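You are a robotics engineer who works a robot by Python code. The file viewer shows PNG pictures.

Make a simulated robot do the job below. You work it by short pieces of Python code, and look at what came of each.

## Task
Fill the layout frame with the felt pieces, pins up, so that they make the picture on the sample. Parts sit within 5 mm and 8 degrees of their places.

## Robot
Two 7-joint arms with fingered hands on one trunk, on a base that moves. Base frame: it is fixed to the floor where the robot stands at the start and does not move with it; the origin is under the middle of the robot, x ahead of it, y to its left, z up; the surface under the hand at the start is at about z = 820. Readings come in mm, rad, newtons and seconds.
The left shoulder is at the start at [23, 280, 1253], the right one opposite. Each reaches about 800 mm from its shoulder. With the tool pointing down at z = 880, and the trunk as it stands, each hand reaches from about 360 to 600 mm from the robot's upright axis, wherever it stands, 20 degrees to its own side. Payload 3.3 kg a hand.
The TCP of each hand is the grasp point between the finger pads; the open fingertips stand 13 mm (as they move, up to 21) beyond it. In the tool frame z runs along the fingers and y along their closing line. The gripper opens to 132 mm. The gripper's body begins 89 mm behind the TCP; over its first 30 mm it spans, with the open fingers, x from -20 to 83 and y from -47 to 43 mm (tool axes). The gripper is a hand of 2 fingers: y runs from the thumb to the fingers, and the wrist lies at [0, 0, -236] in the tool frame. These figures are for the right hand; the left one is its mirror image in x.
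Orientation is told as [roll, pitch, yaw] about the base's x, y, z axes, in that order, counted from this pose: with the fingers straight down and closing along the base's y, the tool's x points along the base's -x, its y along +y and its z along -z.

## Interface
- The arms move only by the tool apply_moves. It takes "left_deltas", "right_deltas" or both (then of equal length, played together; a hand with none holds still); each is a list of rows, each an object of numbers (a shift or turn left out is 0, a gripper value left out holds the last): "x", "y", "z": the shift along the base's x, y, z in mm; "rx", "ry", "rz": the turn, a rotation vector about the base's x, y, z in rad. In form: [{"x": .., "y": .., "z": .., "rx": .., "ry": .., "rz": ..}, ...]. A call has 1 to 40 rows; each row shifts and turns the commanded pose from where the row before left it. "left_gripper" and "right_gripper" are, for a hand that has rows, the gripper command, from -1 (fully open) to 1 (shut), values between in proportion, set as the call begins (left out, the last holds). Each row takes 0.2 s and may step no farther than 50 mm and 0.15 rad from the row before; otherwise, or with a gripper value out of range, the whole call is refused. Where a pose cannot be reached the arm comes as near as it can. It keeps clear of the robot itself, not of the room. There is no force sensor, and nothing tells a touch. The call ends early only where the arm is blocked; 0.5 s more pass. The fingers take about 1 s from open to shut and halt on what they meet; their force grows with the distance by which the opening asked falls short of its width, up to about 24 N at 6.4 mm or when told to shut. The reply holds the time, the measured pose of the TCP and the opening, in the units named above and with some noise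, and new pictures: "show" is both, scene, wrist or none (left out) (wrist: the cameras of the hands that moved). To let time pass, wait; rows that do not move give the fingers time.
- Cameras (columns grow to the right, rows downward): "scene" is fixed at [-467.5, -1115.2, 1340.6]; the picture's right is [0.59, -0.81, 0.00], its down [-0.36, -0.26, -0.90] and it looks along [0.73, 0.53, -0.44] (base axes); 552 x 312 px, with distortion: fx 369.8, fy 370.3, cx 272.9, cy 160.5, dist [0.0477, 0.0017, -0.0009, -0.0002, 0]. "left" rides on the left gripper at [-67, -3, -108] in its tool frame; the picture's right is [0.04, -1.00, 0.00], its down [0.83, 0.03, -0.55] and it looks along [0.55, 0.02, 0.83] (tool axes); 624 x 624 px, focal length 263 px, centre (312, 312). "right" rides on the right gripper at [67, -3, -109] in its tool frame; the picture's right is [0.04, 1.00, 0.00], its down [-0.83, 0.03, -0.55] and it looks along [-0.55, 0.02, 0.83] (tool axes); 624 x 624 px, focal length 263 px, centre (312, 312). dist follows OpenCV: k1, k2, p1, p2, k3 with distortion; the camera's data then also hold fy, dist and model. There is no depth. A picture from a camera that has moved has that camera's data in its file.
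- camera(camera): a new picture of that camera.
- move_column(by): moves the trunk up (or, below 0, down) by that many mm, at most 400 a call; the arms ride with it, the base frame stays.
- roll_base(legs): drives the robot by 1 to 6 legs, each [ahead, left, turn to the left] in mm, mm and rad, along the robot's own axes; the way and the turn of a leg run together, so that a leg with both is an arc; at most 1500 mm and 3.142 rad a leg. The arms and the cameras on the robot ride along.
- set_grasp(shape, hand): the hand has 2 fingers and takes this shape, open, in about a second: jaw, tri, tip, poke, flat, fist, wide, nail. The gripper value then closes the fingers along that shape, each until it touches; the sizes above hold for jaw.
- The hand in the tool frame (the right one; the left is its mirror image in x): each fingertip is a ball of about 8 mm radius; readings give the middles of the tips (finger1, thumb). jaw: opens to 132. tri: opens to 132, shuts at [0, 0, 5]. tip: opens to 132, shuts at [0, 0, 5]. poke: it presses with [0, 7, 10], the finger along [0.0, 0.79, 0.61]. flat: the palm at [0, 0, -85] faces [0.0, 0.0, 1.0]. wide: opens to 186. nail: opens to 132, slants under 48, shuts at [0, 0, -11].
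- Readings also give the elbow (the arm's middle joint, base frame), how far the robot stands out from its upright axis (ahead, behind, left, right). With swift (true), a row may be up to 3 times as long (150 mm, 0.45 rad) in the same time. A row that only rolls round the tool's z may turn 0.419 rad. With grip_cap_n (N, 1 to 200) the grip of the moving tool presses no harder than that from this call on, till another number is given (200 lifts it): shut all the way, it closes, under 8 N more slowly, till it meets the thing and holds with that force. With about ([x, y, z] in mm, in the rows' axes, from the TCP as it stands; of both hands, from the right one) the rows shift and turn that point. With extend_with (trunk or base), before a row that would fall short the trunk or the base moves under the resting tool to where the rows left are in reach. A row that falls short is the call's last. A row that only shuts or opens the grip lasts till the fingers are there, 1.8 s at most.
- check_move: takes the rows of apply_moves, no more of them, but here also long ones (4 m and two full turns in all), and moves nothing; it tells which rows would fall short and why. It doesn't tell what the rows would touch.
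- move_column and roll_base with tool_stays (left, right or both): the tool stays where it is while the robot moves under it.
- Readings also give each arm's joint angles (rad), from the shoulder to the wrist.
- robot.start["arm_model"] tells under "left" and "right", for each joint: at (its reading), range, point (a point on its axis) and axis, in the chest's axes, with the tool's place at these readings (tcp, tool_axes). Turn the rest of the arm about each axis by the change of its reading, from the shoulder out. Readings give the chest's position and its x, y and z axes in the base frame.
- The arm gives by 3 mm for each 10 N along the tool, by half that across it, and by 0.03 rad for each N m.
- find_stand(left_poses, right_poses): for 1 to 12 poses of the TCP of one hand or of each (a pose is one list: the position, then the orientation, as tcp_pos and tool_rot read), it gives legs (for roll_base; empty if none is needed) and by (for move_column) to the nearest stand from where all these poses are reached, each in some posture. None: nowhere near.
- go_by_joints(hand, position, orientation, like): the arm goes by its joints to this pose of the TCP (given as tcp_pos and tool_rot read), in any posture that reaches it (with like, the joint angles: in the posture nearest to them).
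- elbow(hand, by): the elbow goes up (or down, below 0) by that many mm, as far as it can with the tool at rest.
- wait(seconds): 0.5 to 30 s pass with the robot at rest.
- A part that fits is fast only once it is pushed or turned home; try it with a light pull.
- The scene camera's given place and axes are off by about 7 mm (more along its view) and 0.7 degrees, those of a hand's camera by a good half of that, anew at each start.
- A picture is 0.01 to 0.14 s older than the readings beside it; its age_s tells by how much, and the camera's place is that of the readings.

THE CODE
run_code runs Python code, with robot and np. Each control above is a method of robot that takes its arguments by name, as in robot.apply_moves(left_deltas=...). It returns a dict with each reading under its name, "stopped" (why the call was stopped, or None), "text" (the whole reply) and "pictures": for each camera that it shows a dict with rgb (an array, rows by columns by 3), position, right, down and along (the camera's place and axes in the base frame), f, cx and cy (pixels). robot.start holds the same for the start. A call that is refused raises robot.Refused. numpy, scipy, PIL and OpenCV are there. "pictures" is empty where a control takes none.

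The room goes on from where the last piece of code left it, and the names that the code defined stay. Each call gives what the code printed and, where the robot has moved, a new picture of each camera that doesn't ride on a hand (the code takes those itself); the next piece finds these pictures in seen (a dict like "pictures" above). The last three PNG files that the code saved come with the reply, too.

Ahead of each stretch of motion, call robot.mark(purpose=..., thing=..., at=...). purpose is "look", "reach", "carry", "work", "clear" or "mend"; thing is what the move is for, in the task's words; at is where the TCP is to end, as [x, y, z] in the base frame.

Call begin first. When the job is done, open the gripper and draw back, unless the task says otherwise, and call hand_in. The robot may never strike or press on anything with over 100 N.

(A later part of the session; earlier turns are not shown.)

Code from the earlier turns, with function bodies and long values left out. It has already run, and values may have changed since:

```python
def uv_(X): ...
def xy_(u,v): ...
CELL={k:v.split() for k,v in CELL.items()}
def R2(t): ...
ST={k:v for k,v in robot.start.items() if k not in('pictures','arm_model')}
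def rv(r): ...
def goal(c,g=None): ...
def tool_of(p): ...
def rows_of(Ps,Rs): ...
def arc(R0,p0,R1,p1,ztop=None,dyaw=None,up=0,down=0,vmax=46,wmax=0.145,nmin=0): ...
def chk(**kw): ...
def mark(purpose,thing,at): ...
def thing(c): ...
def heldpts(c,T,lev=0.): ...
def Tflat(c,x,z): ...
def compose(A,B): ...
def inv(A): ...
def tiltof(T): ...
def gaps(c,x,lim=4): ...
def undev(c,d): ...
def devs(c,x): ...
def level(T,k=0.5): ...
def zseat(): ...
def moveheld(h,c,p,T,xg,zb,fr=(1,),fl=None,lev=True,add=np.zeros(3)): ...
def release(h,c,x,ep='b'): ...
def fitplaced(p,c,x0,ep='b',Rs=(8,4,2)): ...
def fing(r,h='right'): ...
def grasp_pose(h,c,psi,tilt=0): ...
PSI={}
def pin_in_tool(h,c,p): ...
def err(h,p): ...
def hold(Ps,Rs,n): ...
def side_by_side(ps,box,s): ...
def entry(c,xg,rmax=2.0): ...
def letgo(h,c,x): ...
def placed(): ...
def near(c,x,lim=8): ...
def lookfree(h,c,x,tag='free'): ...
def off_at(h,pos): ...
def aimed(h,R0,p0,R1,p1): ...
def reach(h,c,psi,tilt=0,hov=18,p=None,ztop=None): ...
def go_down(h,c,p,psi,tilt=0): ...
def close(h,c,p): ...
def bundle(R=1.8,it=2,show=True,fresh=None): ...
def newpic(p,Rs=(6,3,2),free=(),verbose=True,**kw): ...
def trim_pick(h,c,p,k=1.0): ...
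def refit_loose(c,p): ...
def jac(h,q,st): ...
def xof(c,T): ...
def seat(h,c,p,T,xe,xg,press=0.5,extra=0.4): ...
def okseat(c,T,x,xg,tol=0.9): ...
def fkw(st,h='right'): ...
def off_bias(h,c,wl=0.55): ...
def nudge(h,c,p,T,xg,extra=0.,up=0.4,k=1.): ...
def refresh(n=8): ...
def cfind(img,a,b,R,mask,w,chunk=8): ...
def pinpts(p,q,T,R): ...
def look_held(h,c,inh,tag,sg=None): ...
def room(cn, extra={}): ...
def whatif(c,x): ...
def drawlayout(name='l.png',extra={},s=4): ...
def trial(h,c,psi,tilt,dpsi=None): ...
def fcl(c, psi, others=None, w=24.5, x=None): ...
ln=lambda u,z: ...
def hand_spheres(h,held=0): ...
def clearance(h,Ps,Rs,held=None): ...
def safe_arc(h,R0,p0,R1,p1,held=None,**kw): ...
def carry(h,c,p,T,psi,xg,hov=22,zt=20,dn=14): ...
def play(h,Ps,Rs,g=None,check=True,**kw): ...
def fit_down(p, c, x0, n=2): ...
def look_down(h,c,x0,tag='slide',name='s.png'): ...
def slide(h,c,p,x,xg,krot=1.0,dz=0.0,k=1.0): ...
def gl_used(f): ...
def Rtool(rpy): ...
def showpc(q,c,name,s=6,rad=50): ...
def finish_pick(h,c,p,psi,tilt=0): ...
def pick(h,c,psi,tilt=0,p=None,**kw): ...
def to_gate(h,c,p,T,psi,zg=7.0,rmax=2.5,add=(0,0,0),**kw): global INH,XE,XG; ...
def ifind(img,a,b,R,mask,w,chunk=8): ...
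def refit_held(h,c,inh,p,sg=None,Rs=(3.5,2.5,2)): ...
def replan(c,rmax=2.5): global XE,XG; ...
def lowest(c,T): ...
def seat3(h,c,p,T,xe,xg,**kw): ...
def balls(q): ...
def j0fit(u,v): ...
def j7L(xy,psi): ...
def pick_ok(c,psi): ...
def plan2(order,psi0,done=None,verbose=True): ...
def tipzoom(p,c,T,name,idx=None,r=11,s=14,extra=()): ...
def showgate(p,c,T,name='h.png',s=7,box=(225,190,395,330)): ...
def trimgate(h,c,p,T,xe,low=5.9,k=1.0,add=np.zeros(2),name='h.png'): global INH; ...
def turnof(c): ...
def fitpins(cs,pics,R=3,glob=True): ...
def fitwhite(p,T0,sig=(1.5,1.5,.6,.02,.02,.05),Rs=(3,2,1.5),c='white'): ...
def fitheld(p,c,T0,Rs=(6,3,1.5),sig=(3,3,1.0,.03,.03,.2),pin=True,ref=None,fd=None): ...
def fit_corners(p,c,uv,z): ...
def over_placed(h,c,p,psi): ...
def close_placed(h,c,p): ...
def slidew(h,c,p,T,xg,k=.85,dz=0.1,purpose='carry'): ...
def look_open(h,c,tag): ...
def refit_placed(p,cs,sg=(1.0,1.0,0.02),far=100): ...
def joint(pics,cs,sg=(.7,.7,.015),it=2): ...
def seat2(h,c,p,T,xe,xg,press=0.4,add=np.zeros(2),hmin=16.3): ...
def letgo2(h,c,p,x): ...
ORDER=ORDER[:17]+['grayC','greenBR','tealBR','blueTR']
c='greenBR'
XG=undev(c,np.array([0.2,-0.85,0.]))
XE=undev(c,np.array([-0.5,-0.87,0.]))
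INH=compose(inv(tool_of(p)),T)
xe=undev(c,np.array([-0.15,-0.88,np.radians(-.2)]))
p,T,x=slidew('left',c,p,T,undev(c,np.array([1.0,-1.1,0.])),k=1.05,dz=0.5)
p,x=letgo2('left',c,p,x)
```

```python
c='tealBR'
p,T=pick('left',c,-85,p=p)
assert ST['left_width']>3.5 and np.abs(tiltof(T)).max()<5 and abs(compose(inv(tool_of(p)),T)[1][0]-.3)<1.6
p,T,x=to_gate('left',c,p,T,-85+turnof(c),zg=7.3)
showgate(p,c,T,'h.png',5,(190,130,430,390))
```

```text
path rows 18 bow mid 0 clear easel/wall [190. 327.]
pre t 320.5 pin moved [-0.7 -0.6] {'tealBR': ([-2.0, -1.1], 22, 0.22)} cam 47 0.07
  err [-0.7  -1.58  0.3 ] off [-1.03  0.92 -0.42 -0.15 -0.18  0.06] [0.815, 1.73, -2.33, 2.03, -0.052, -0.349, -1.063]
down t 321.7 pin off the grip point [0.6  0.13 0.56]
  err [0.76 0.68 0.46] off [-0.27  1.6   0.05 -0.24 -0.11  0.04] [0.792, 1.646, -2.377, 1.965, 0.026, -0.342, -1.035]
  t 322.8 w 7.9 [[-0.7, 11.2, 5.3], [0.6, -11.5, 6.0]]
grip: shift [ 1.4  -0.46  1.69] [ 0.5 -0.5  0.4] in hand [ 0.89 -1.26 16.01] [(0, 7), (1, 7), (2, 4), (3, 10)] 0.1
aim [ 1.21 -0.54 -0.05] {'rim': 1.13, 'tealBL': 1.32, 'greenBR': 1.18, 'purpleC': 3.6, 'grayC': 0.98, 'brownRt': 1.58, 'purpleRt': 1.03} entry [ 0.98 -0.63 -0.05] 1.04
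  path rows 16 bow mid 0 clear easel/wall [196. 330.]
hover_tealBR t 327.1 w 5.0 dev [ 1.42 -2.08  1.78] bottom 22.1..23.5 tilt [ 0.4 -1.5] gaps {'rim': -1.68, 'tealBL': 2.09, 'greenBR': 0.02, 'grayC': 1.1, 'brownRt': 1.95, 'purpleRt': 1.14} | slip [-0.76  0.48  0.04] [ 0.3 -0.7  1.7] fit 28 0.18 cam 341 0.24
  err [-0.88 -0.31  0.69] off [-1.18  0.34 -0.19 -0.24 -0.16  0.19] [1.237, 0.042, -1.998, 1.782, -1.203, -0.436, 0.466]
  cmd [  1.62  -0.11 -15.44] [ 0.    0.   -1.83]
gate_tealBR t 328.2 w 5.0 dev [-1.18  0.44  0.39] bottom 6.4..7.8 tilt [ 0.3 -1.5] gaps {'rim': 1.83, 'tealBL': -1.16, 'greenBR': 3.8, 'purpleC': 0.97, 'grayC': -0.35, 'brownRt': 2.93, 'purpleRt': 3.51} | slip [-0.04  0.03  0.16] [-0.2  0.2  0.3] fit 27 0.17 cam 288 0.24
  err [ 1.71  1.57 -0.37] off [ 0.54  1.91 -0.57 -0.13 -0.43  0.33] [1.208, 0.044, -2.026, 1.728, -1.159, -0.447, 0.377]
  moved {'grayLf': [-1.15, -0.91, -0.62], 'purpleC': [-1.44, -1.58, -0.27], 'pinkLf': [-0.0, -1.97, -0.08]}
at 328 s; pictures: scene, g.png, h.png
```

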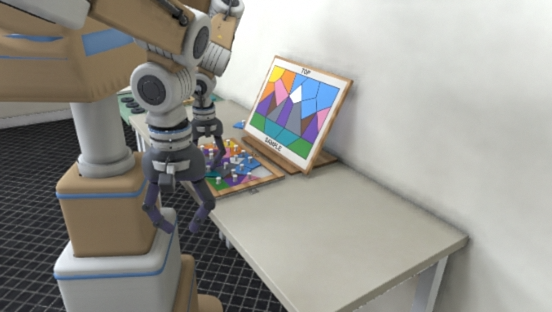

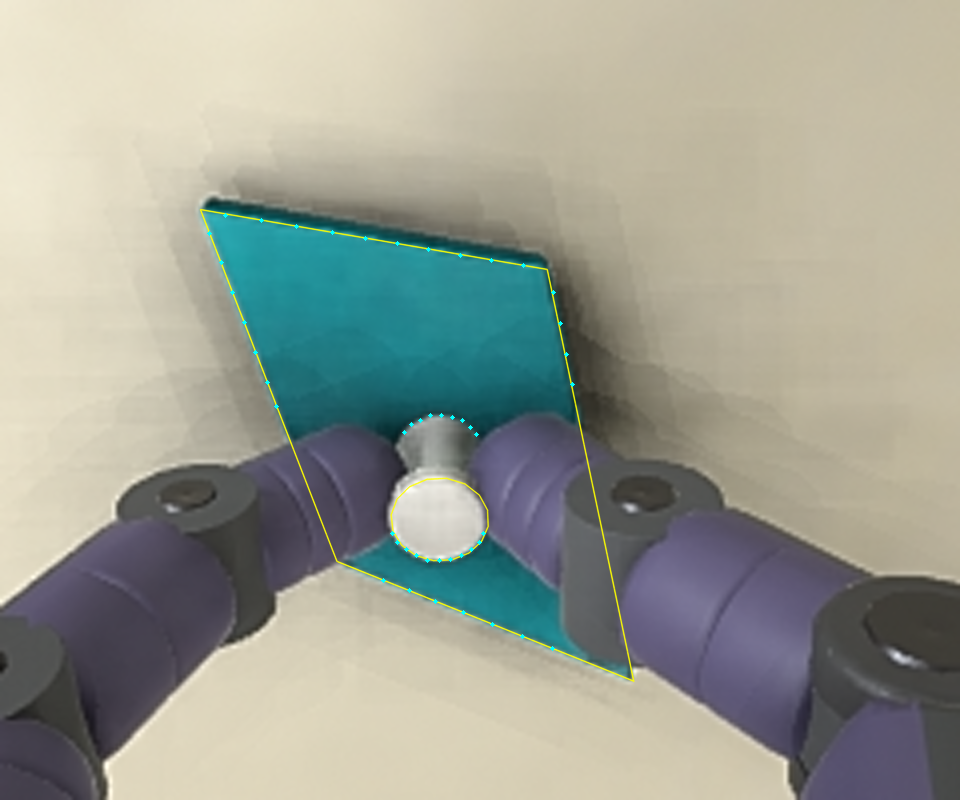

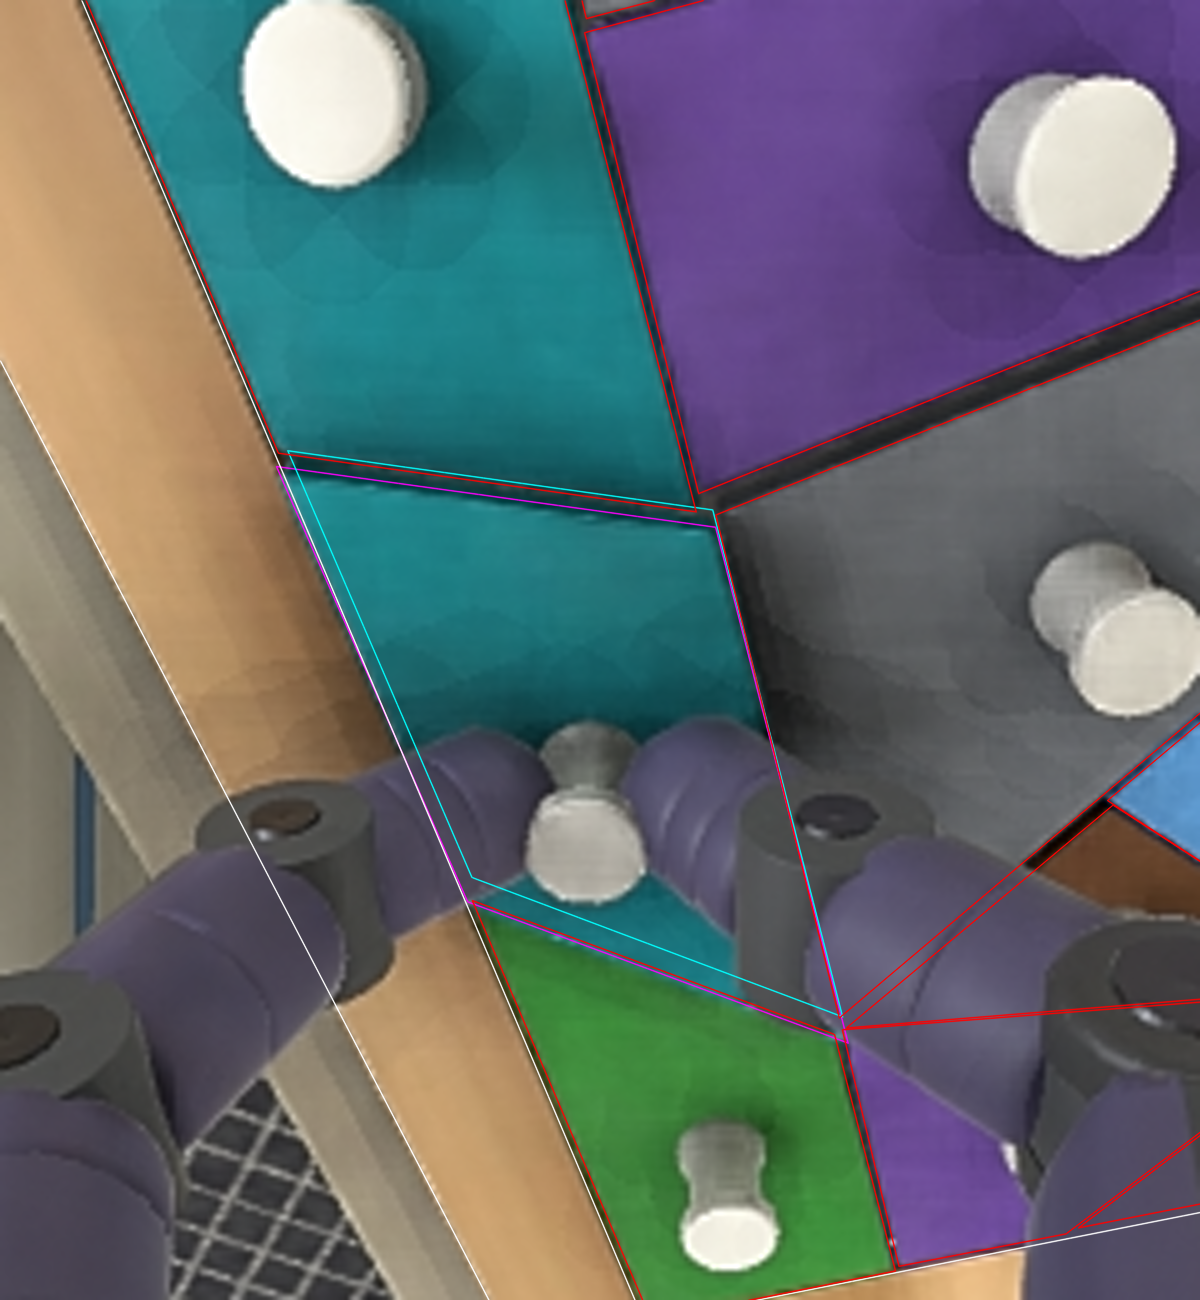

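```python
joint([p],['tealBL','grayC','greenBR','purpleC'],it=1); rm=room(c); print(rm); XE=undev(c,np.r_[rm[0][:2],np.radians(rm[0][2])])
p,T,x=refit_held('left',c,INH,p)
p,T,x=trimgate('left',c,p,T,XE,low=6.3,k=.85)
showgate(p,c,T,'h.png',5,(190,130,430,390))
```

```text
fit [(185, 424, 0.14)]
{'tealBL': [0.37, -1.36, 0.0], 'grayC': [0.01, -0.62, -0.12], 'greenBR': [1.94, -0.91, 0.03], 'purpleC': [-1.42, -1.63, -0.3]}
(array([ 0.77, -0.6 , -0.12]), {'rim': 1.06, 'tealBL': 1.06, 'greenBR': 2.07, 'purpleC': 3.01, 'grayC': 1.06, 'brownRt': 1.97, 'purpleRt': 1.15})
gate_tealBR t 328.2 w 5.0 dev [-0.37  0.25  0.37] bottom 6.1..7.4 tilt [ 0.2 -1.4] gaps {'rim': 1.66, 'tealBL': -0.29, 'greenBR': 3.56, 'purpleC': 1.58, 'grayC': -0.17, 'brownRt': 2.36, 'purpleRt': 2.66} | slip [0.04 0.02 0.11] [-0.1 -0.   0. ] fit 27 0.14 cam 424 0.14
  trim [-1.   -0.64  0.17] -0.42
gate_tealBR t 328.7 w 5.0 dev [ 0.56 -1.63  0.11] bottom 7.1..8.2 tilt [ 0.1 -1.3] gaps {'rim': -0.03, 'tealBL': 1.36, 'greenBR': 1.65, 'purpleC': 3.22, 'grayC': 1.91, 'brownRt': 2.68, 'purpleRt': 1.99} | slip [-0.02  0.07  0.08] [-0.1  0.1  0.2] fit 28 0.17 cam 419 0.15
  err [-1.05  0.36  0.64] off [-0.97  1.54 -0.42 -0.04 -0.22  0.22] [1.208, 0.037, -2.025, 1.728, -1.162, -0.445, 0.377]
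at 329 s; pictures: scene, h.png
```

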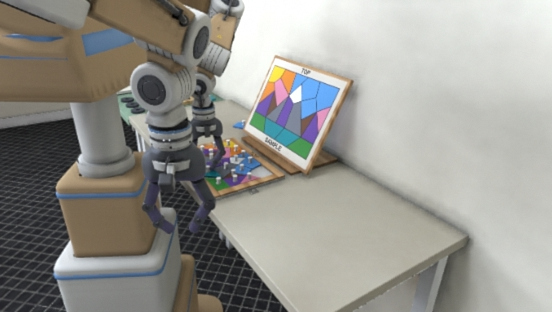

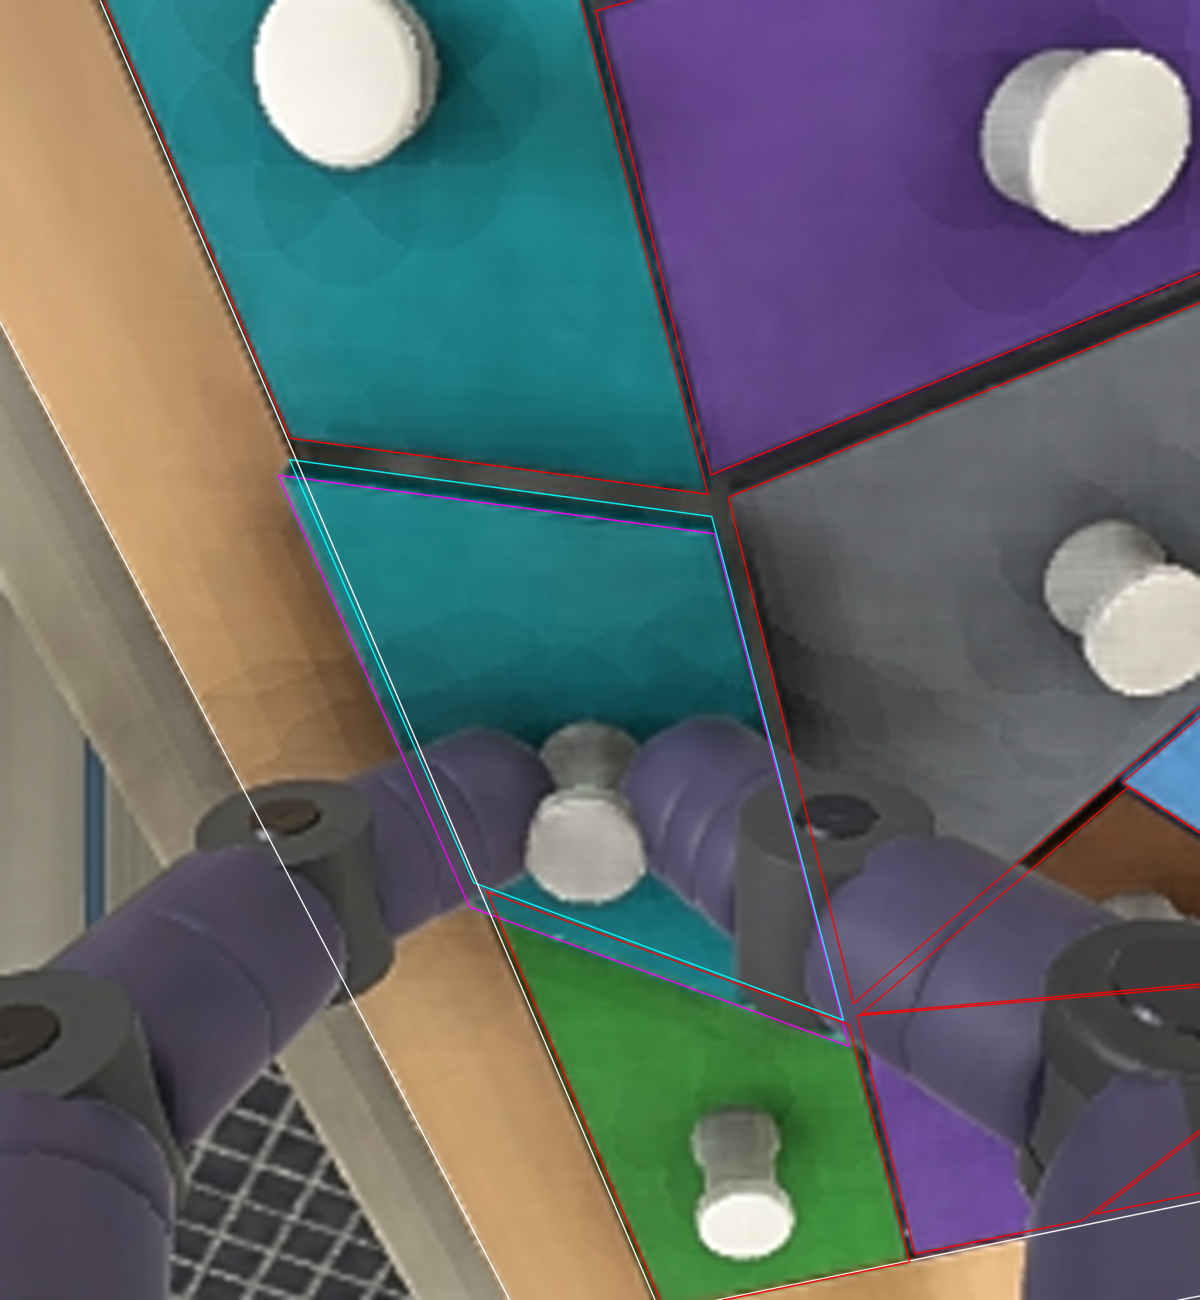

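```python
p,T,x=trimgate('left',c,p,T,XE,low=6.0,k=.6)
showgate(p,c,T,'h.png',5,(190,130,430,390))
```

```text
trim [ 0.54 -0.34 -1.06] -0.14
gate_tealBR t 329.2 w 5.0 dev [ 1.1  -0.65 -0.02] bottom 5.8..7.1 tilt [ 0.3 -1.4] gaps {'rim': 1.02, 'tealBL': 1.48, 'greenBR': 1.87, 'purpleC': 3.45, 'grayC': 1.02, 'brownRt': 1.71, 'purpleRt': 1.12} | slip [-0.03  0.08 -0.03] [ 0.1 -0.  -0.1] fit 28 0.19 cam 418 0.14
  err [ 0.21 -0.6  -0.09] off [-0.76  1.02 -0.48 -0.01 -0.24  0.29] [1.208, 0.037, -2.026, 1.721, -1.159, -0.443, 0.368]
at 329 s; pictures: scene, h.png
```

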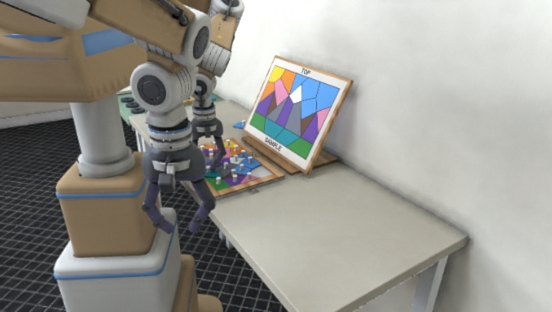

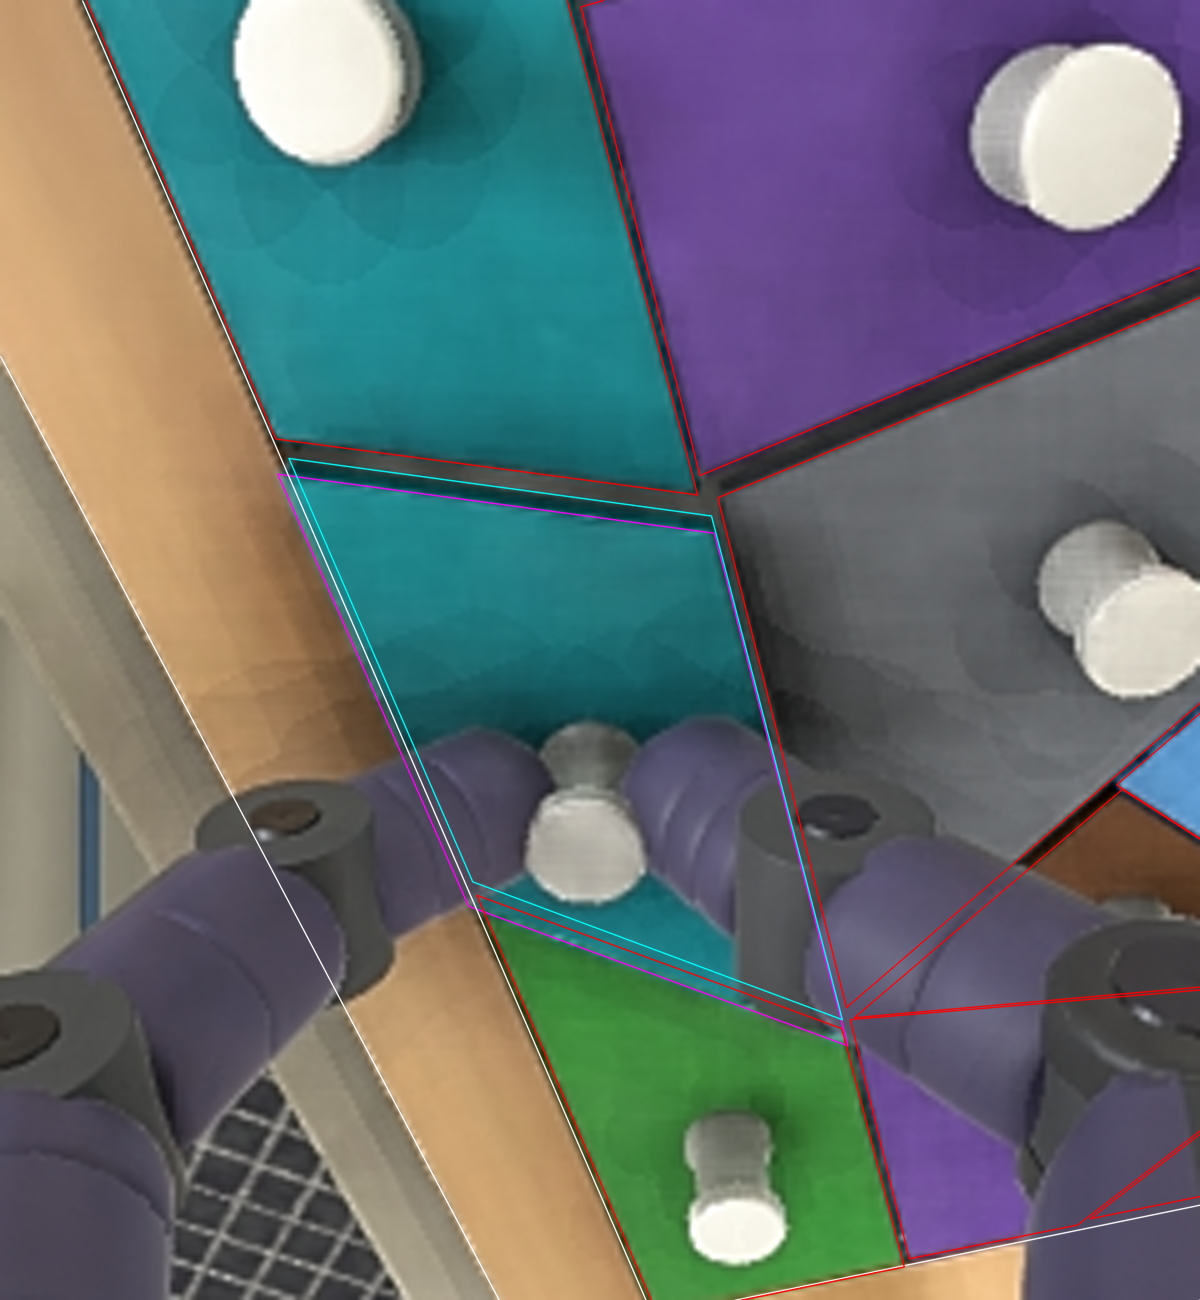

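```python
p,T,x,flat=seat3('left',c,p,T,x,x,press=0.2)
if flat: p,x=letgo2('left',c,p,x)
c2='blueTR'; print(turnof(c2),[(ps,pick_ok(c2,ps),round(ps+turnof(c2)),fcl(c2,ps+turnof(c2))) for ps in range(-200,-79,15)])
```

```text
cmd [ 0.    0.   -5.73]
seat_tealBR t 330.1 w 4.9 dev [ 0.6  -1.17  0.05] bottom -0.4..0.3 tilt [0.4 0.6] gaps {'rim': 0.47, 'tealBL': 1.22, 'greenBR': 1.93, 'purpleC': 3.18, 'grayC': 1.49, 'brownRt': 2.4, 'purpleRt': 1.59} | slip [-0.61 -0.47 -0.33] [0.1 1.9 0. ] fit 17 0.1 cam 418 0.16
  err [ 0.29  1.12 -0.42] off [-0.49  2.11 -0.95 -0.02 -0.26  0.35] [1.194, 0.038, -2.035, 1.703, -1.141, -0.452, 0.349]
  height 15.9
  down [ 0.44 -1.29  0.08] {'rim': 0.33, 'tealBL': 1.23, 'greenBR': 1.97, 'purpleC': 3.09, 'grayC': 1.59, 'brownRt': 2.59, 'purpleRt': 1.68}
  t 331.1 w 22.0 [[-0.1, 19.6, 5.5], [0.3, -19.8, 5.1]]
free t 331.1 w 22.0 dev [ 0.52 -1.45 -0.15] [ 0.51 -1.21  0.15] gaps {'rim': 0.35, 'tealBL': 1.25, 'greenBR': 1.96, 'purpleC': 3.09, 'grayC': 1.44, 'brownRt': 2.49, 'purpleRt': 1.55} fit 31 0.2 cam 459 0.15
147.31766556533083 [(-200, 0, -53, 7.4), (-185, 0, -38, 12.6), (-170, 0, -23, 19.6), (-155, 0, -8, 18.4), (-140, 0, 7, 19.6), (-125, 0, 22, 14.2), (-110, 0, 37, 9.2), (-95, 0, 52, 8.0), (-80, 0, 67, 11.1)]
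at 331 s; pictures: scene, s.png
```

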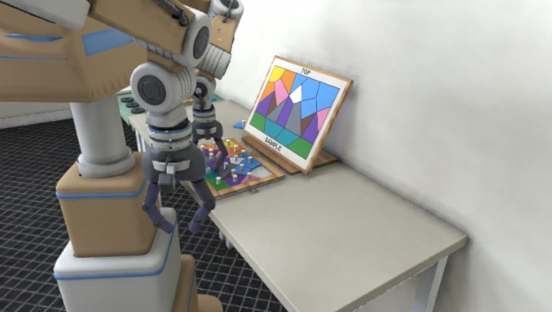

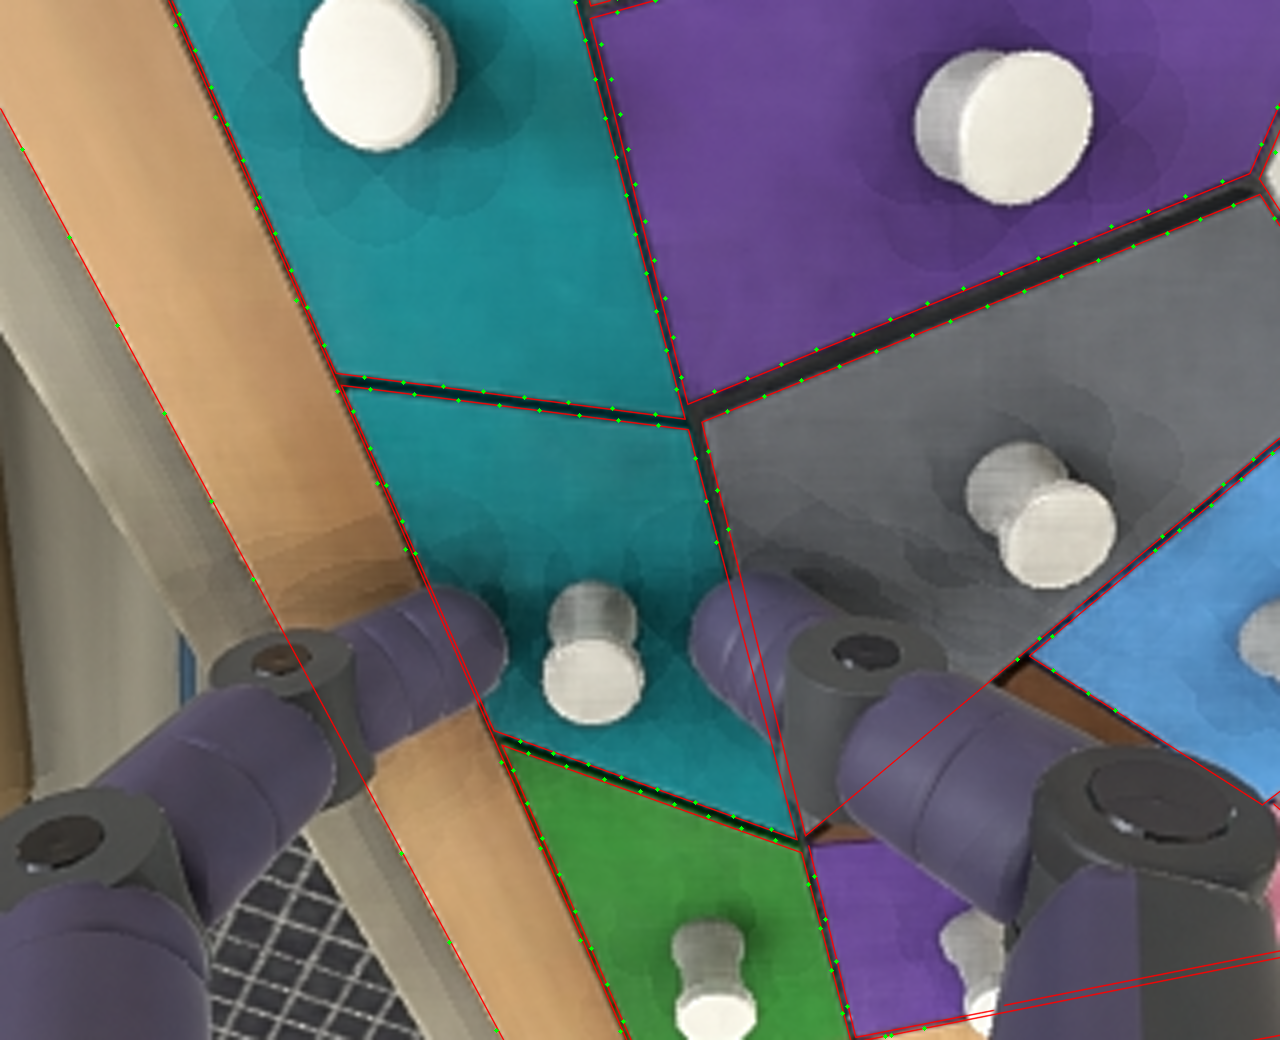

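```python
c='blueTR'; tt=trial('left',c,-143,0); print(tt[::2]); assert 'fall short' not in tt[2]
p,T=pick('left',c,-143,p=p)
assert ST['left_width']>3.5 and np.abs(tiltof(T)).max()<5 and abs(compose(inv(tool_of(p)),T)[1][0]-.3)<1.6
p,T,x=to_gate('left',c,p,T,-143+turnof(c),zg=7.3)
showgate(p,c,T,'h.png',5,(190,130,430,390))
```

```text
([[30.0, 34.0], [92.0, 203.0]], 'every row is in reach\nleft fingertips at the last pose, as now bent (base frame): [[279.0, -563.0, 844.0], [290.0, -525.0, 845.0]]')
  path rows 16 bow late 80 clear easel/wall [28. 36.]
pre t 335.2 pin moved [ 0.65 -0.97] {'blueTR': ([-2.0, -2.7], 19, 0.16)} cam 57 0.13
  err [1.05 0.49 0.93] off [ 1.32  1.91 -0.39  0.16  0.17  0.15] [1.375, 0.997, -2.161, 1.374, -0.808, 0.03, -1.564]
down t 336.3 pin off the grip point [-1.37  0.01  0.13]
  err [-1.68 -0.13  0.03] off [-0.36  1.78 -0.36  0.27  0.26  0.14] [1.316, 0.956, -2.159, 1.312, -0.761, 0.04, -1.566]
  cmd [ 1.32  0.38 -0.13]
trim t 337.0 pin off the grip point [ 0.49  0.48 -0.48]
  err [ 0.89 -0.17 -0.48] off [ 0.53  1.61 -0.84  0.15  0.21  0.23] [1.312, 0.953, -2.159, 1.302, -0.759, 0.045, -1.571]
  t 338.1 w 6.2 [[0.5, 11.8, 5.4], [0.6, -11.0, 4.9]]
grip: shift [ 0.53 -1.23  1.24] [-0.4  0.  -0.1] in hand [ 0.74 -1.16 15.52] [(0, 10), (1, 3), (2, 10), (4, 8)] 0.11
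aim [ 0.05  0.19 -0.07] {'rim': 1.44, 'brownRt': 2.88, 'purpleRt': 2.97, 'pinkRt': 1.74, 'blueMid': 1.84, 'blueTop': 1.57} entry [ 0.08 -0.06 -0.07] 1.52
Traceback (most recent call last):
  File "code189", line 4, in <module>
    p,T,x=to_gate('left',c,p,T,-143+turnof(c),zg=7.3)
          ~~~~~~~^^^^^^^^^^^^^^^^^^^^^^^^^^^^^^^^^^^^
  File "code123", line 10, in to_gate
    INH=carry(h,c,p,T,psi,XE,**kw); p,T,x=look_held(h,c,INH,'hover'); INH=compose(inv(tool_of(p)),T)
  File "code107", line 4, in carry
    Ps,Rs=safe_arc(h,*Tt,R1,p1,held=hp_,ztop=p1[2]+zt,dyaw=np.radians(psi-PSI[h]),up=30,down=dn); play(h,Ps,Rs); PSI[h]=psi; CUR[h]=(Rt,pt); return inh
          ~~~~~~~~^^^^^^^^^^^^^^^^^^^^^^^^^^^^^^^^^^^^^^^^^^^^^^^^^^^^^^^^^^^^^^^^^^^^^^^^^^^^^^
  File "code105", line 10, in safe_arc
    if best is None: raise RuntimeError('no clear path %s'%cl.min(0))
                     ^^^^^^^^^^^^^^^^^^^^^^^^^^^^^^^^^^^^^^^^^^^^^^^^
RuntimeError: no clear path [ 4.396 32.428]
at 338 s; pictures: scene, g.png
```

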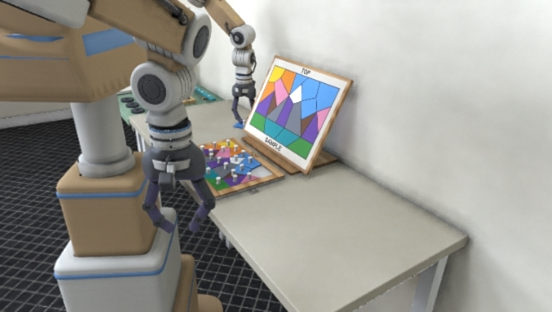

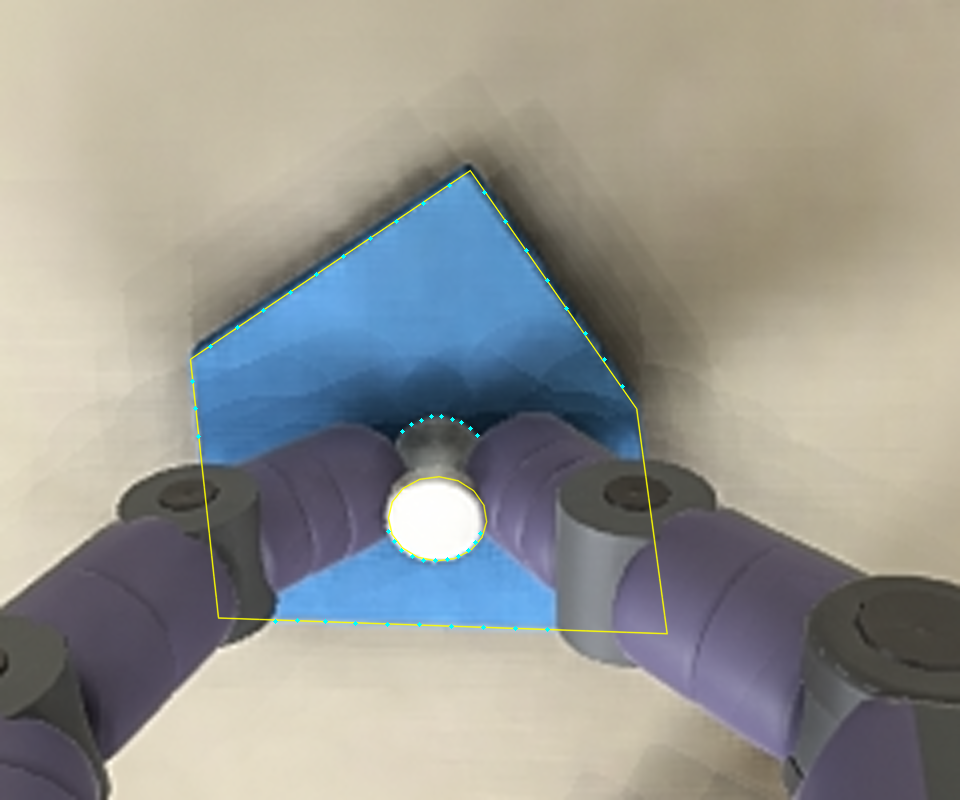

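```python
def safe_arc(h,R0,p0,R1,p1,held=None,**kw):
    s=np.linspace(0,1,301)[:,None].clip(1e-4,1-1e-4); A=16*(s*(1-s))**2; best=None
    nrm=lambda f:f/f.max()
    for nm,sh in (('mid',A),('early',nrm(s*(1-s)**2)),('earlier',nrm(s*(1-s)**3)),('earliest',nrm(s*(1-s)**4))):
        for side in (0,20,40):
            for bow in range(0,220,20):
                Ps,Rs=arc(R0,p0,R1,p1,bow=sh/A*np.r_[xy_(-bow,side if h=='left' else -side),0],**kw); cl=clearance(h,Ps,Rs,held); need=np.minimum(26,np.minimum(cl[0],cl[-1])-2)
                if (cl.min(0)>=need).all():
                    L=np.linalg.norm(np.diff(Ps,axis=0),axis=1).sum()
                    if best is None or L<best[0]-1: best=(L,(nm,side),bow,Ps,Rs,cl)
                    break
    if best is None: raise RuntimeError('no clear path %s'%cl.min(0))
    L,nm,bow,Ps,Rs,cl=best
    print('  path rows',len(Ps)-1,'bow',nm,bow,'clear easel/wall',np.round(cl.min(0)))
    if cl.min()<8: raise RuntimeError('too close')
    return Ps,Rs
Tt=tool_of(p); inh=compose(inv(Tt),T); hp_=heldpts(c,inh,-3.); hp_=np.r_[hp_,(hp_+np.roll(hp_,1,0))/2]
Rt,pt=compose(Tflat(c,XE,zseat()+22),inv(compose(inv(Tt),level(T,0.)))); R1,p1=aimed('left',*Tt,Rt,pt)
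Ps,Rs=safe_arc('left',*Tt,R1,p1,held=hp_,ztop=p1[2]+20,dyaw=np.radians(turnof(c)),up=30,down=14)
print(chk(left_deltas=rows_of(Ps,Rs))); print(np.round(np.c_[uv_(Ps),Ps[:,2],clearance('left',Ps,Rs,hp_)]))
```

```text
path rows 23 bow ('earlier', 20) 80 clear easel/wall [29. 32.]
None
[[ 614.  -42.  841.   30.   32.]
 [ 614.  -42.  853.   30.   32.]
 [ 610.  -41.  871.   29.   37.]
 [ 586.  -37.  873.   30.   68.]
 [ 561.  -37.  876.   31.  100.]
 [ 537.  -45.  879.   32.  126.]
 [ 519.  -62.  882.   34.  144.]
 [ 508.  -84.  884.   37.  155.]
 [ 501. -108.  886.   39.  162.]
 [ 497. -133.  887.   39.  166.]
 [ 494. -158.  888.   39.  169.]
 [ 492. -182.  888.   38.  171.]
 [ 490. -207.  889.   38.  173.]
 [ 488. -232.  889.   39.  175.]
 [ 487. -257.  889.   40.  177.]
 [ 484. -282.  889.   43.  180.]
 [ 482. -307.  889.   46.  182.]
 [ 478. -331.  888.   51.  186.]
 [ 474. -356.  888.   58.  191.]
 [ 468. -380.  887.   65.  196.]
 [ 463. -400.  885.   73.  202.]
 [ 460. -406.  879.   74.  204.]
 [ 460. -406.  873.   73.  204.]
 [ 460. -406.  869.   72.  204.]]
at 338 s; pictures: scene
```

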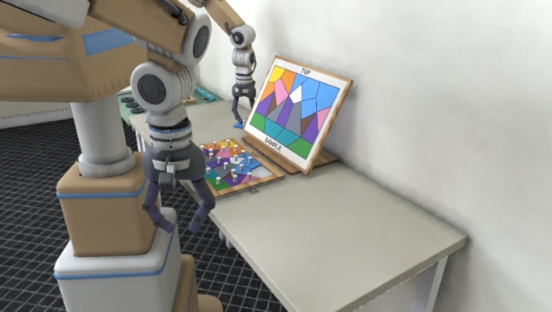

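```python
p,T,x=to_gate('left',c,p,T,-143+turnof(c),zg=7.3)
showgate(p,c,T,'h.png',5,(190,130,430,390))
```

```text
aim [ 0.05  0.19 -0.07] {'rim': 1.44, 'brownRt': 2.88, 'purpleRt': 2.97, 'pinkRt': 1.74, 'blueMid': 1.84, 'blueTop': 1.57} entry [ 0.08 -0.06 -0.07] 1.52
  path rows 23 bow ('earlier', 20) 80 clear easel/wall [29. 32.]
hover_blueTR t 343.9 w 7.9 dev [ 1.95 -0.99  0.28] bottom 20.8..22.7 tilt [ 1.6 -0. ] gaps {'rim': -0.38, 'brownRt': 2.77, 'purpleRt': 1.97, 'pinkRt': -0.48, 'blueMid': 2.54, 'blueTop': 2.97} | slip [0.46 0.11 0.06] [1.1 0.1 0.5] fit 31 0.14 cam 284 0.3
  err [-2.   -1.59 -0.14] off [-1.3   0.16 -1.15  0.02  0.07 -0.08] [1.206, 0.019, -1.754, 1.086, -1.23, -0.243, 1.646]
  cmd [  1.56   1.43 -14.62] [ 0.    0.   -0.35]
gate_blueTR t 345.0 w 7.9 dev [-1.01  1.1  -0.18] bottom 5.5..7.6 tilt [ 1.8 -0.2] gaps {'rim': 0.46, 'pinkRt': 3.14, 'blueMid': 1.58, 'blueTop': 0.77} | slip [0.01 0.03 0.01] [ 0.   0.1 -0.1] fit 31 0.12 cam 282 0.19
  err [ 1.4   0.53 -0.56] off [ 0.1   0.69 -1.71  0.18 -0.18 -0.12] [1.18, 0.01, -1.775, 1.035, -1.196, -0.237, 1.6]
  moved {'grayC': [0.05, -0.91, -0.15], 'purpleRt': [0.77, -1.16, -0.43], 'pinkRt': [-0.04, -0.46, -0.41]}
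at 345 s; pictures: scene, h.png
```

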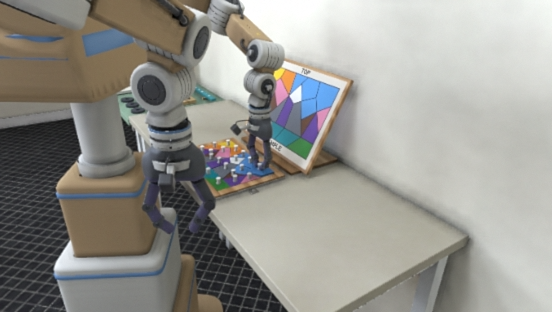

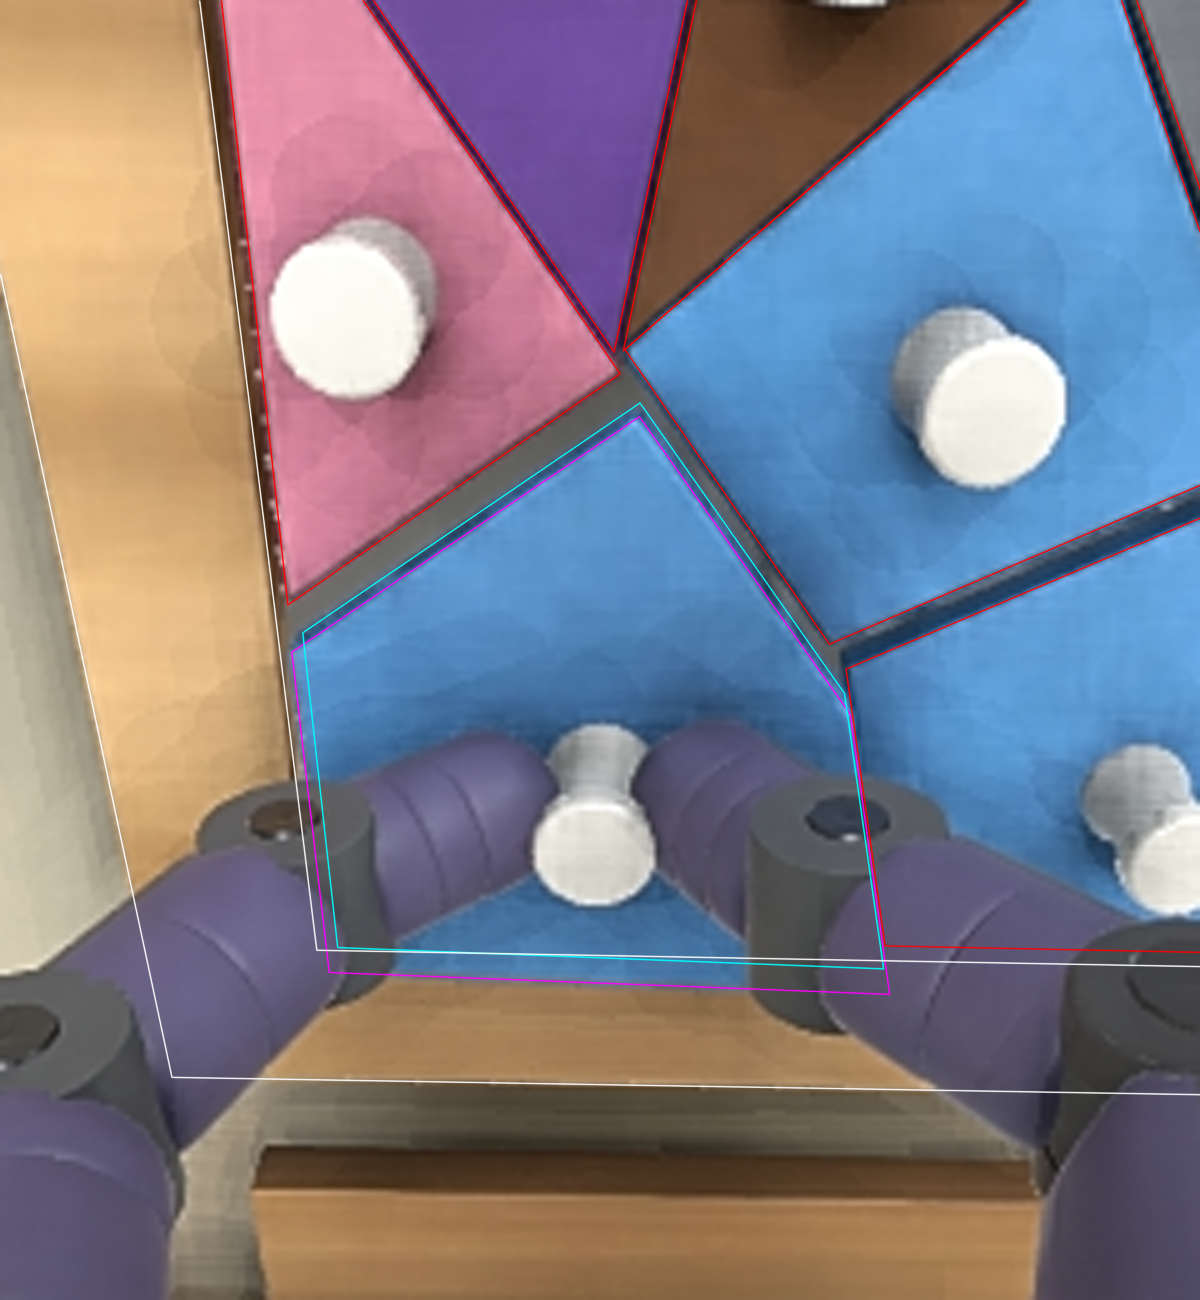

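```python
xe=x+(XG-x)*.62
p,T,x,flat=seat3('left',c,p,T,xe,xe,press=0.2)
if flat: p,x=letgo2('left',c,p,x)
```

```text
cmd [-0.76 -0.41 -5.68]
seat_blueTR t 346.1 w 8.1 dev [-0.31  0.56 -0.97] bottom 0.7..6.4 tilt [-1.2 -4.5] gaps {'rim': 0.48, 'pinkRt': 2.01, 'blueMid': 1.47, 'blueTop': 1.41} | slip [ 0.63 -0.29 -0.26] [-3.  -4.7 -0.7] fit 31 0.11 cam 225 0.32
  err [-0.47  0.27  2.88] off [-0.21  0.75  0.95  0.26  0.18 -0.29] [1.173, 0.0, -1.78, 1.007, -1.183, -0.232, 1.585]
  height 19.2
at 346 s; pictures: scene, s.png
```

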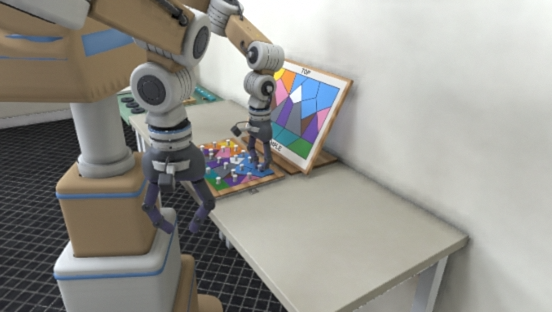

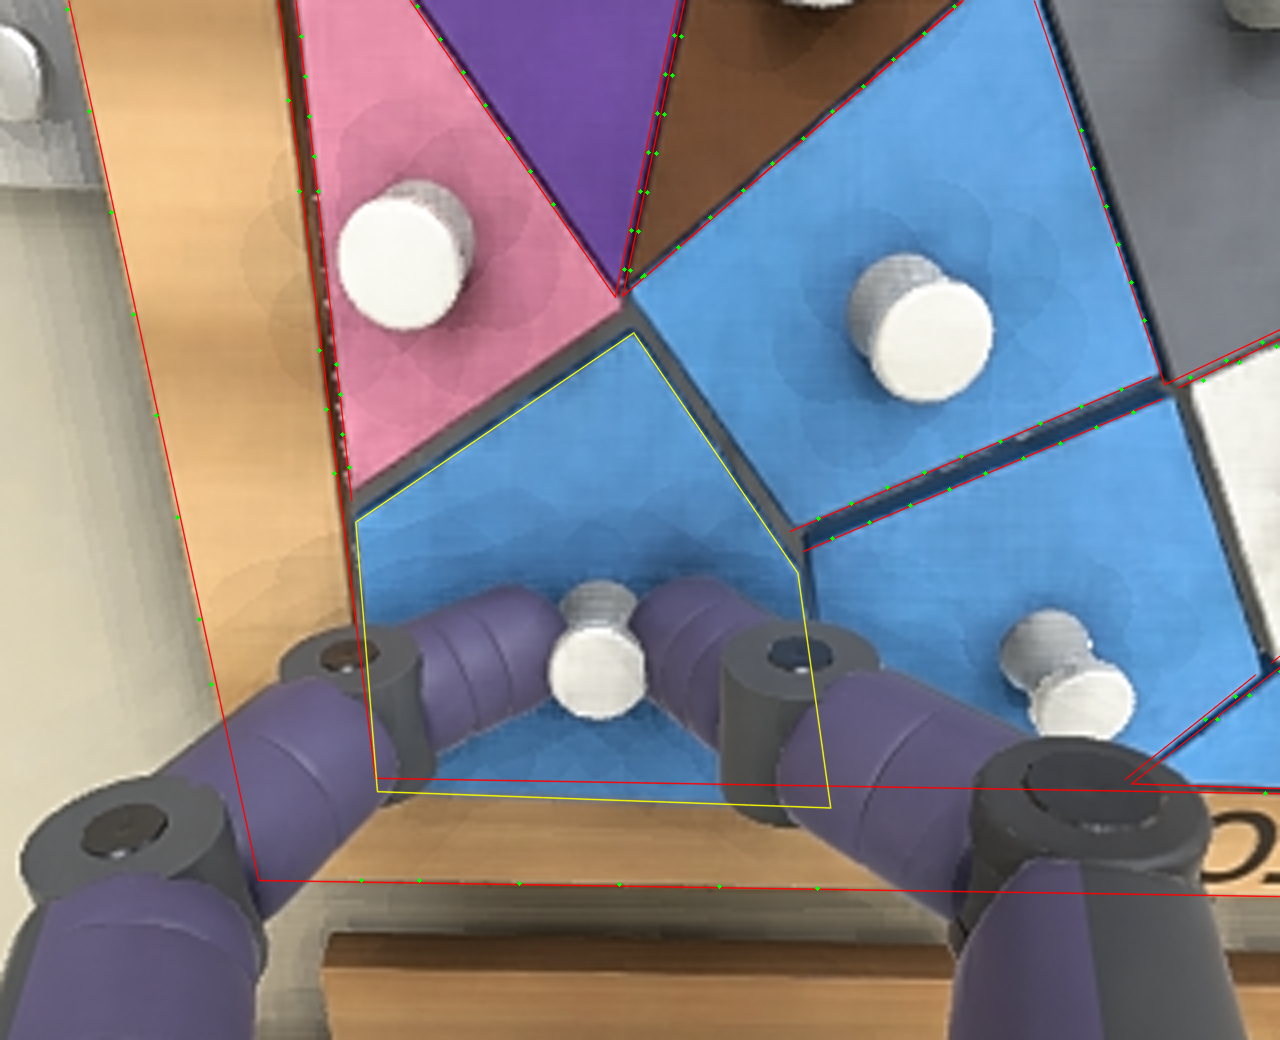

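```python
Ra,pa=tool_of(p); print(np.round(lowest(c,T),1),CELL[c]); d=np.r_[R2(goal(c)[2])@[0.1,-1.15],0]; Rb=rv(np.radians([0,0,.7]))@Ra
mark('mend',thing(c),pa+d-[0,0,3])
play('left',np.array([pa,pa+d*.3+[0,0,2.2],pa+d+[0,0,2.2],pa+d+[0,0,2.0],pa+d+[0,0,.6],pa+d+[0,0,.1],pa+d+[0,0,.1]]),[Ra,Ra,Rb,Rb,Rb,Rb,Rb])
p,T,x=look_held('left',c,compose(inv((Ra,pa)),T),'seat',sg=(1.5,1.5,.6,.08,.08,.04)); print(np.round(lowest(c,T),1),tool_of(p)[1][2]-zseat())
showgate(p,c,T,'h.png',5,(190,130,430,390))
```

```text
[0.7 2.4 5.7 6.4 3.3] ['pR', 'r2', 'TR', 't4', 'k']
seat_blueTR t 347.4 w 8.1 dev [ 0.41 -0.6  -0.53] bottom 3.0..4.1 tilt [-0.3 -0.9] gaps {'rim': 0.99, 'brownRt': 2.42, 'purpleRt': 2.81, 'pinkRt': 0.76, 'blueMid': 1.53, 'blueTop': 1.84} | slip [-0.13 -0.06 -0.01] [ 1.1  3.4 -0.4] fit 31 0.11 cam 181 0.34
  err [-0.06 -0.49 -0.15] off [-0.27  0.26  0.8   0.04  0.41 -0.12] [1.169, 0.003, -1.772, 1.012, -1.183, -0.237, 1.597]
[3.  3.4 4.  4.1 3.5] 19.130918711427967
at 347 s; pictures: scene, h.png
```

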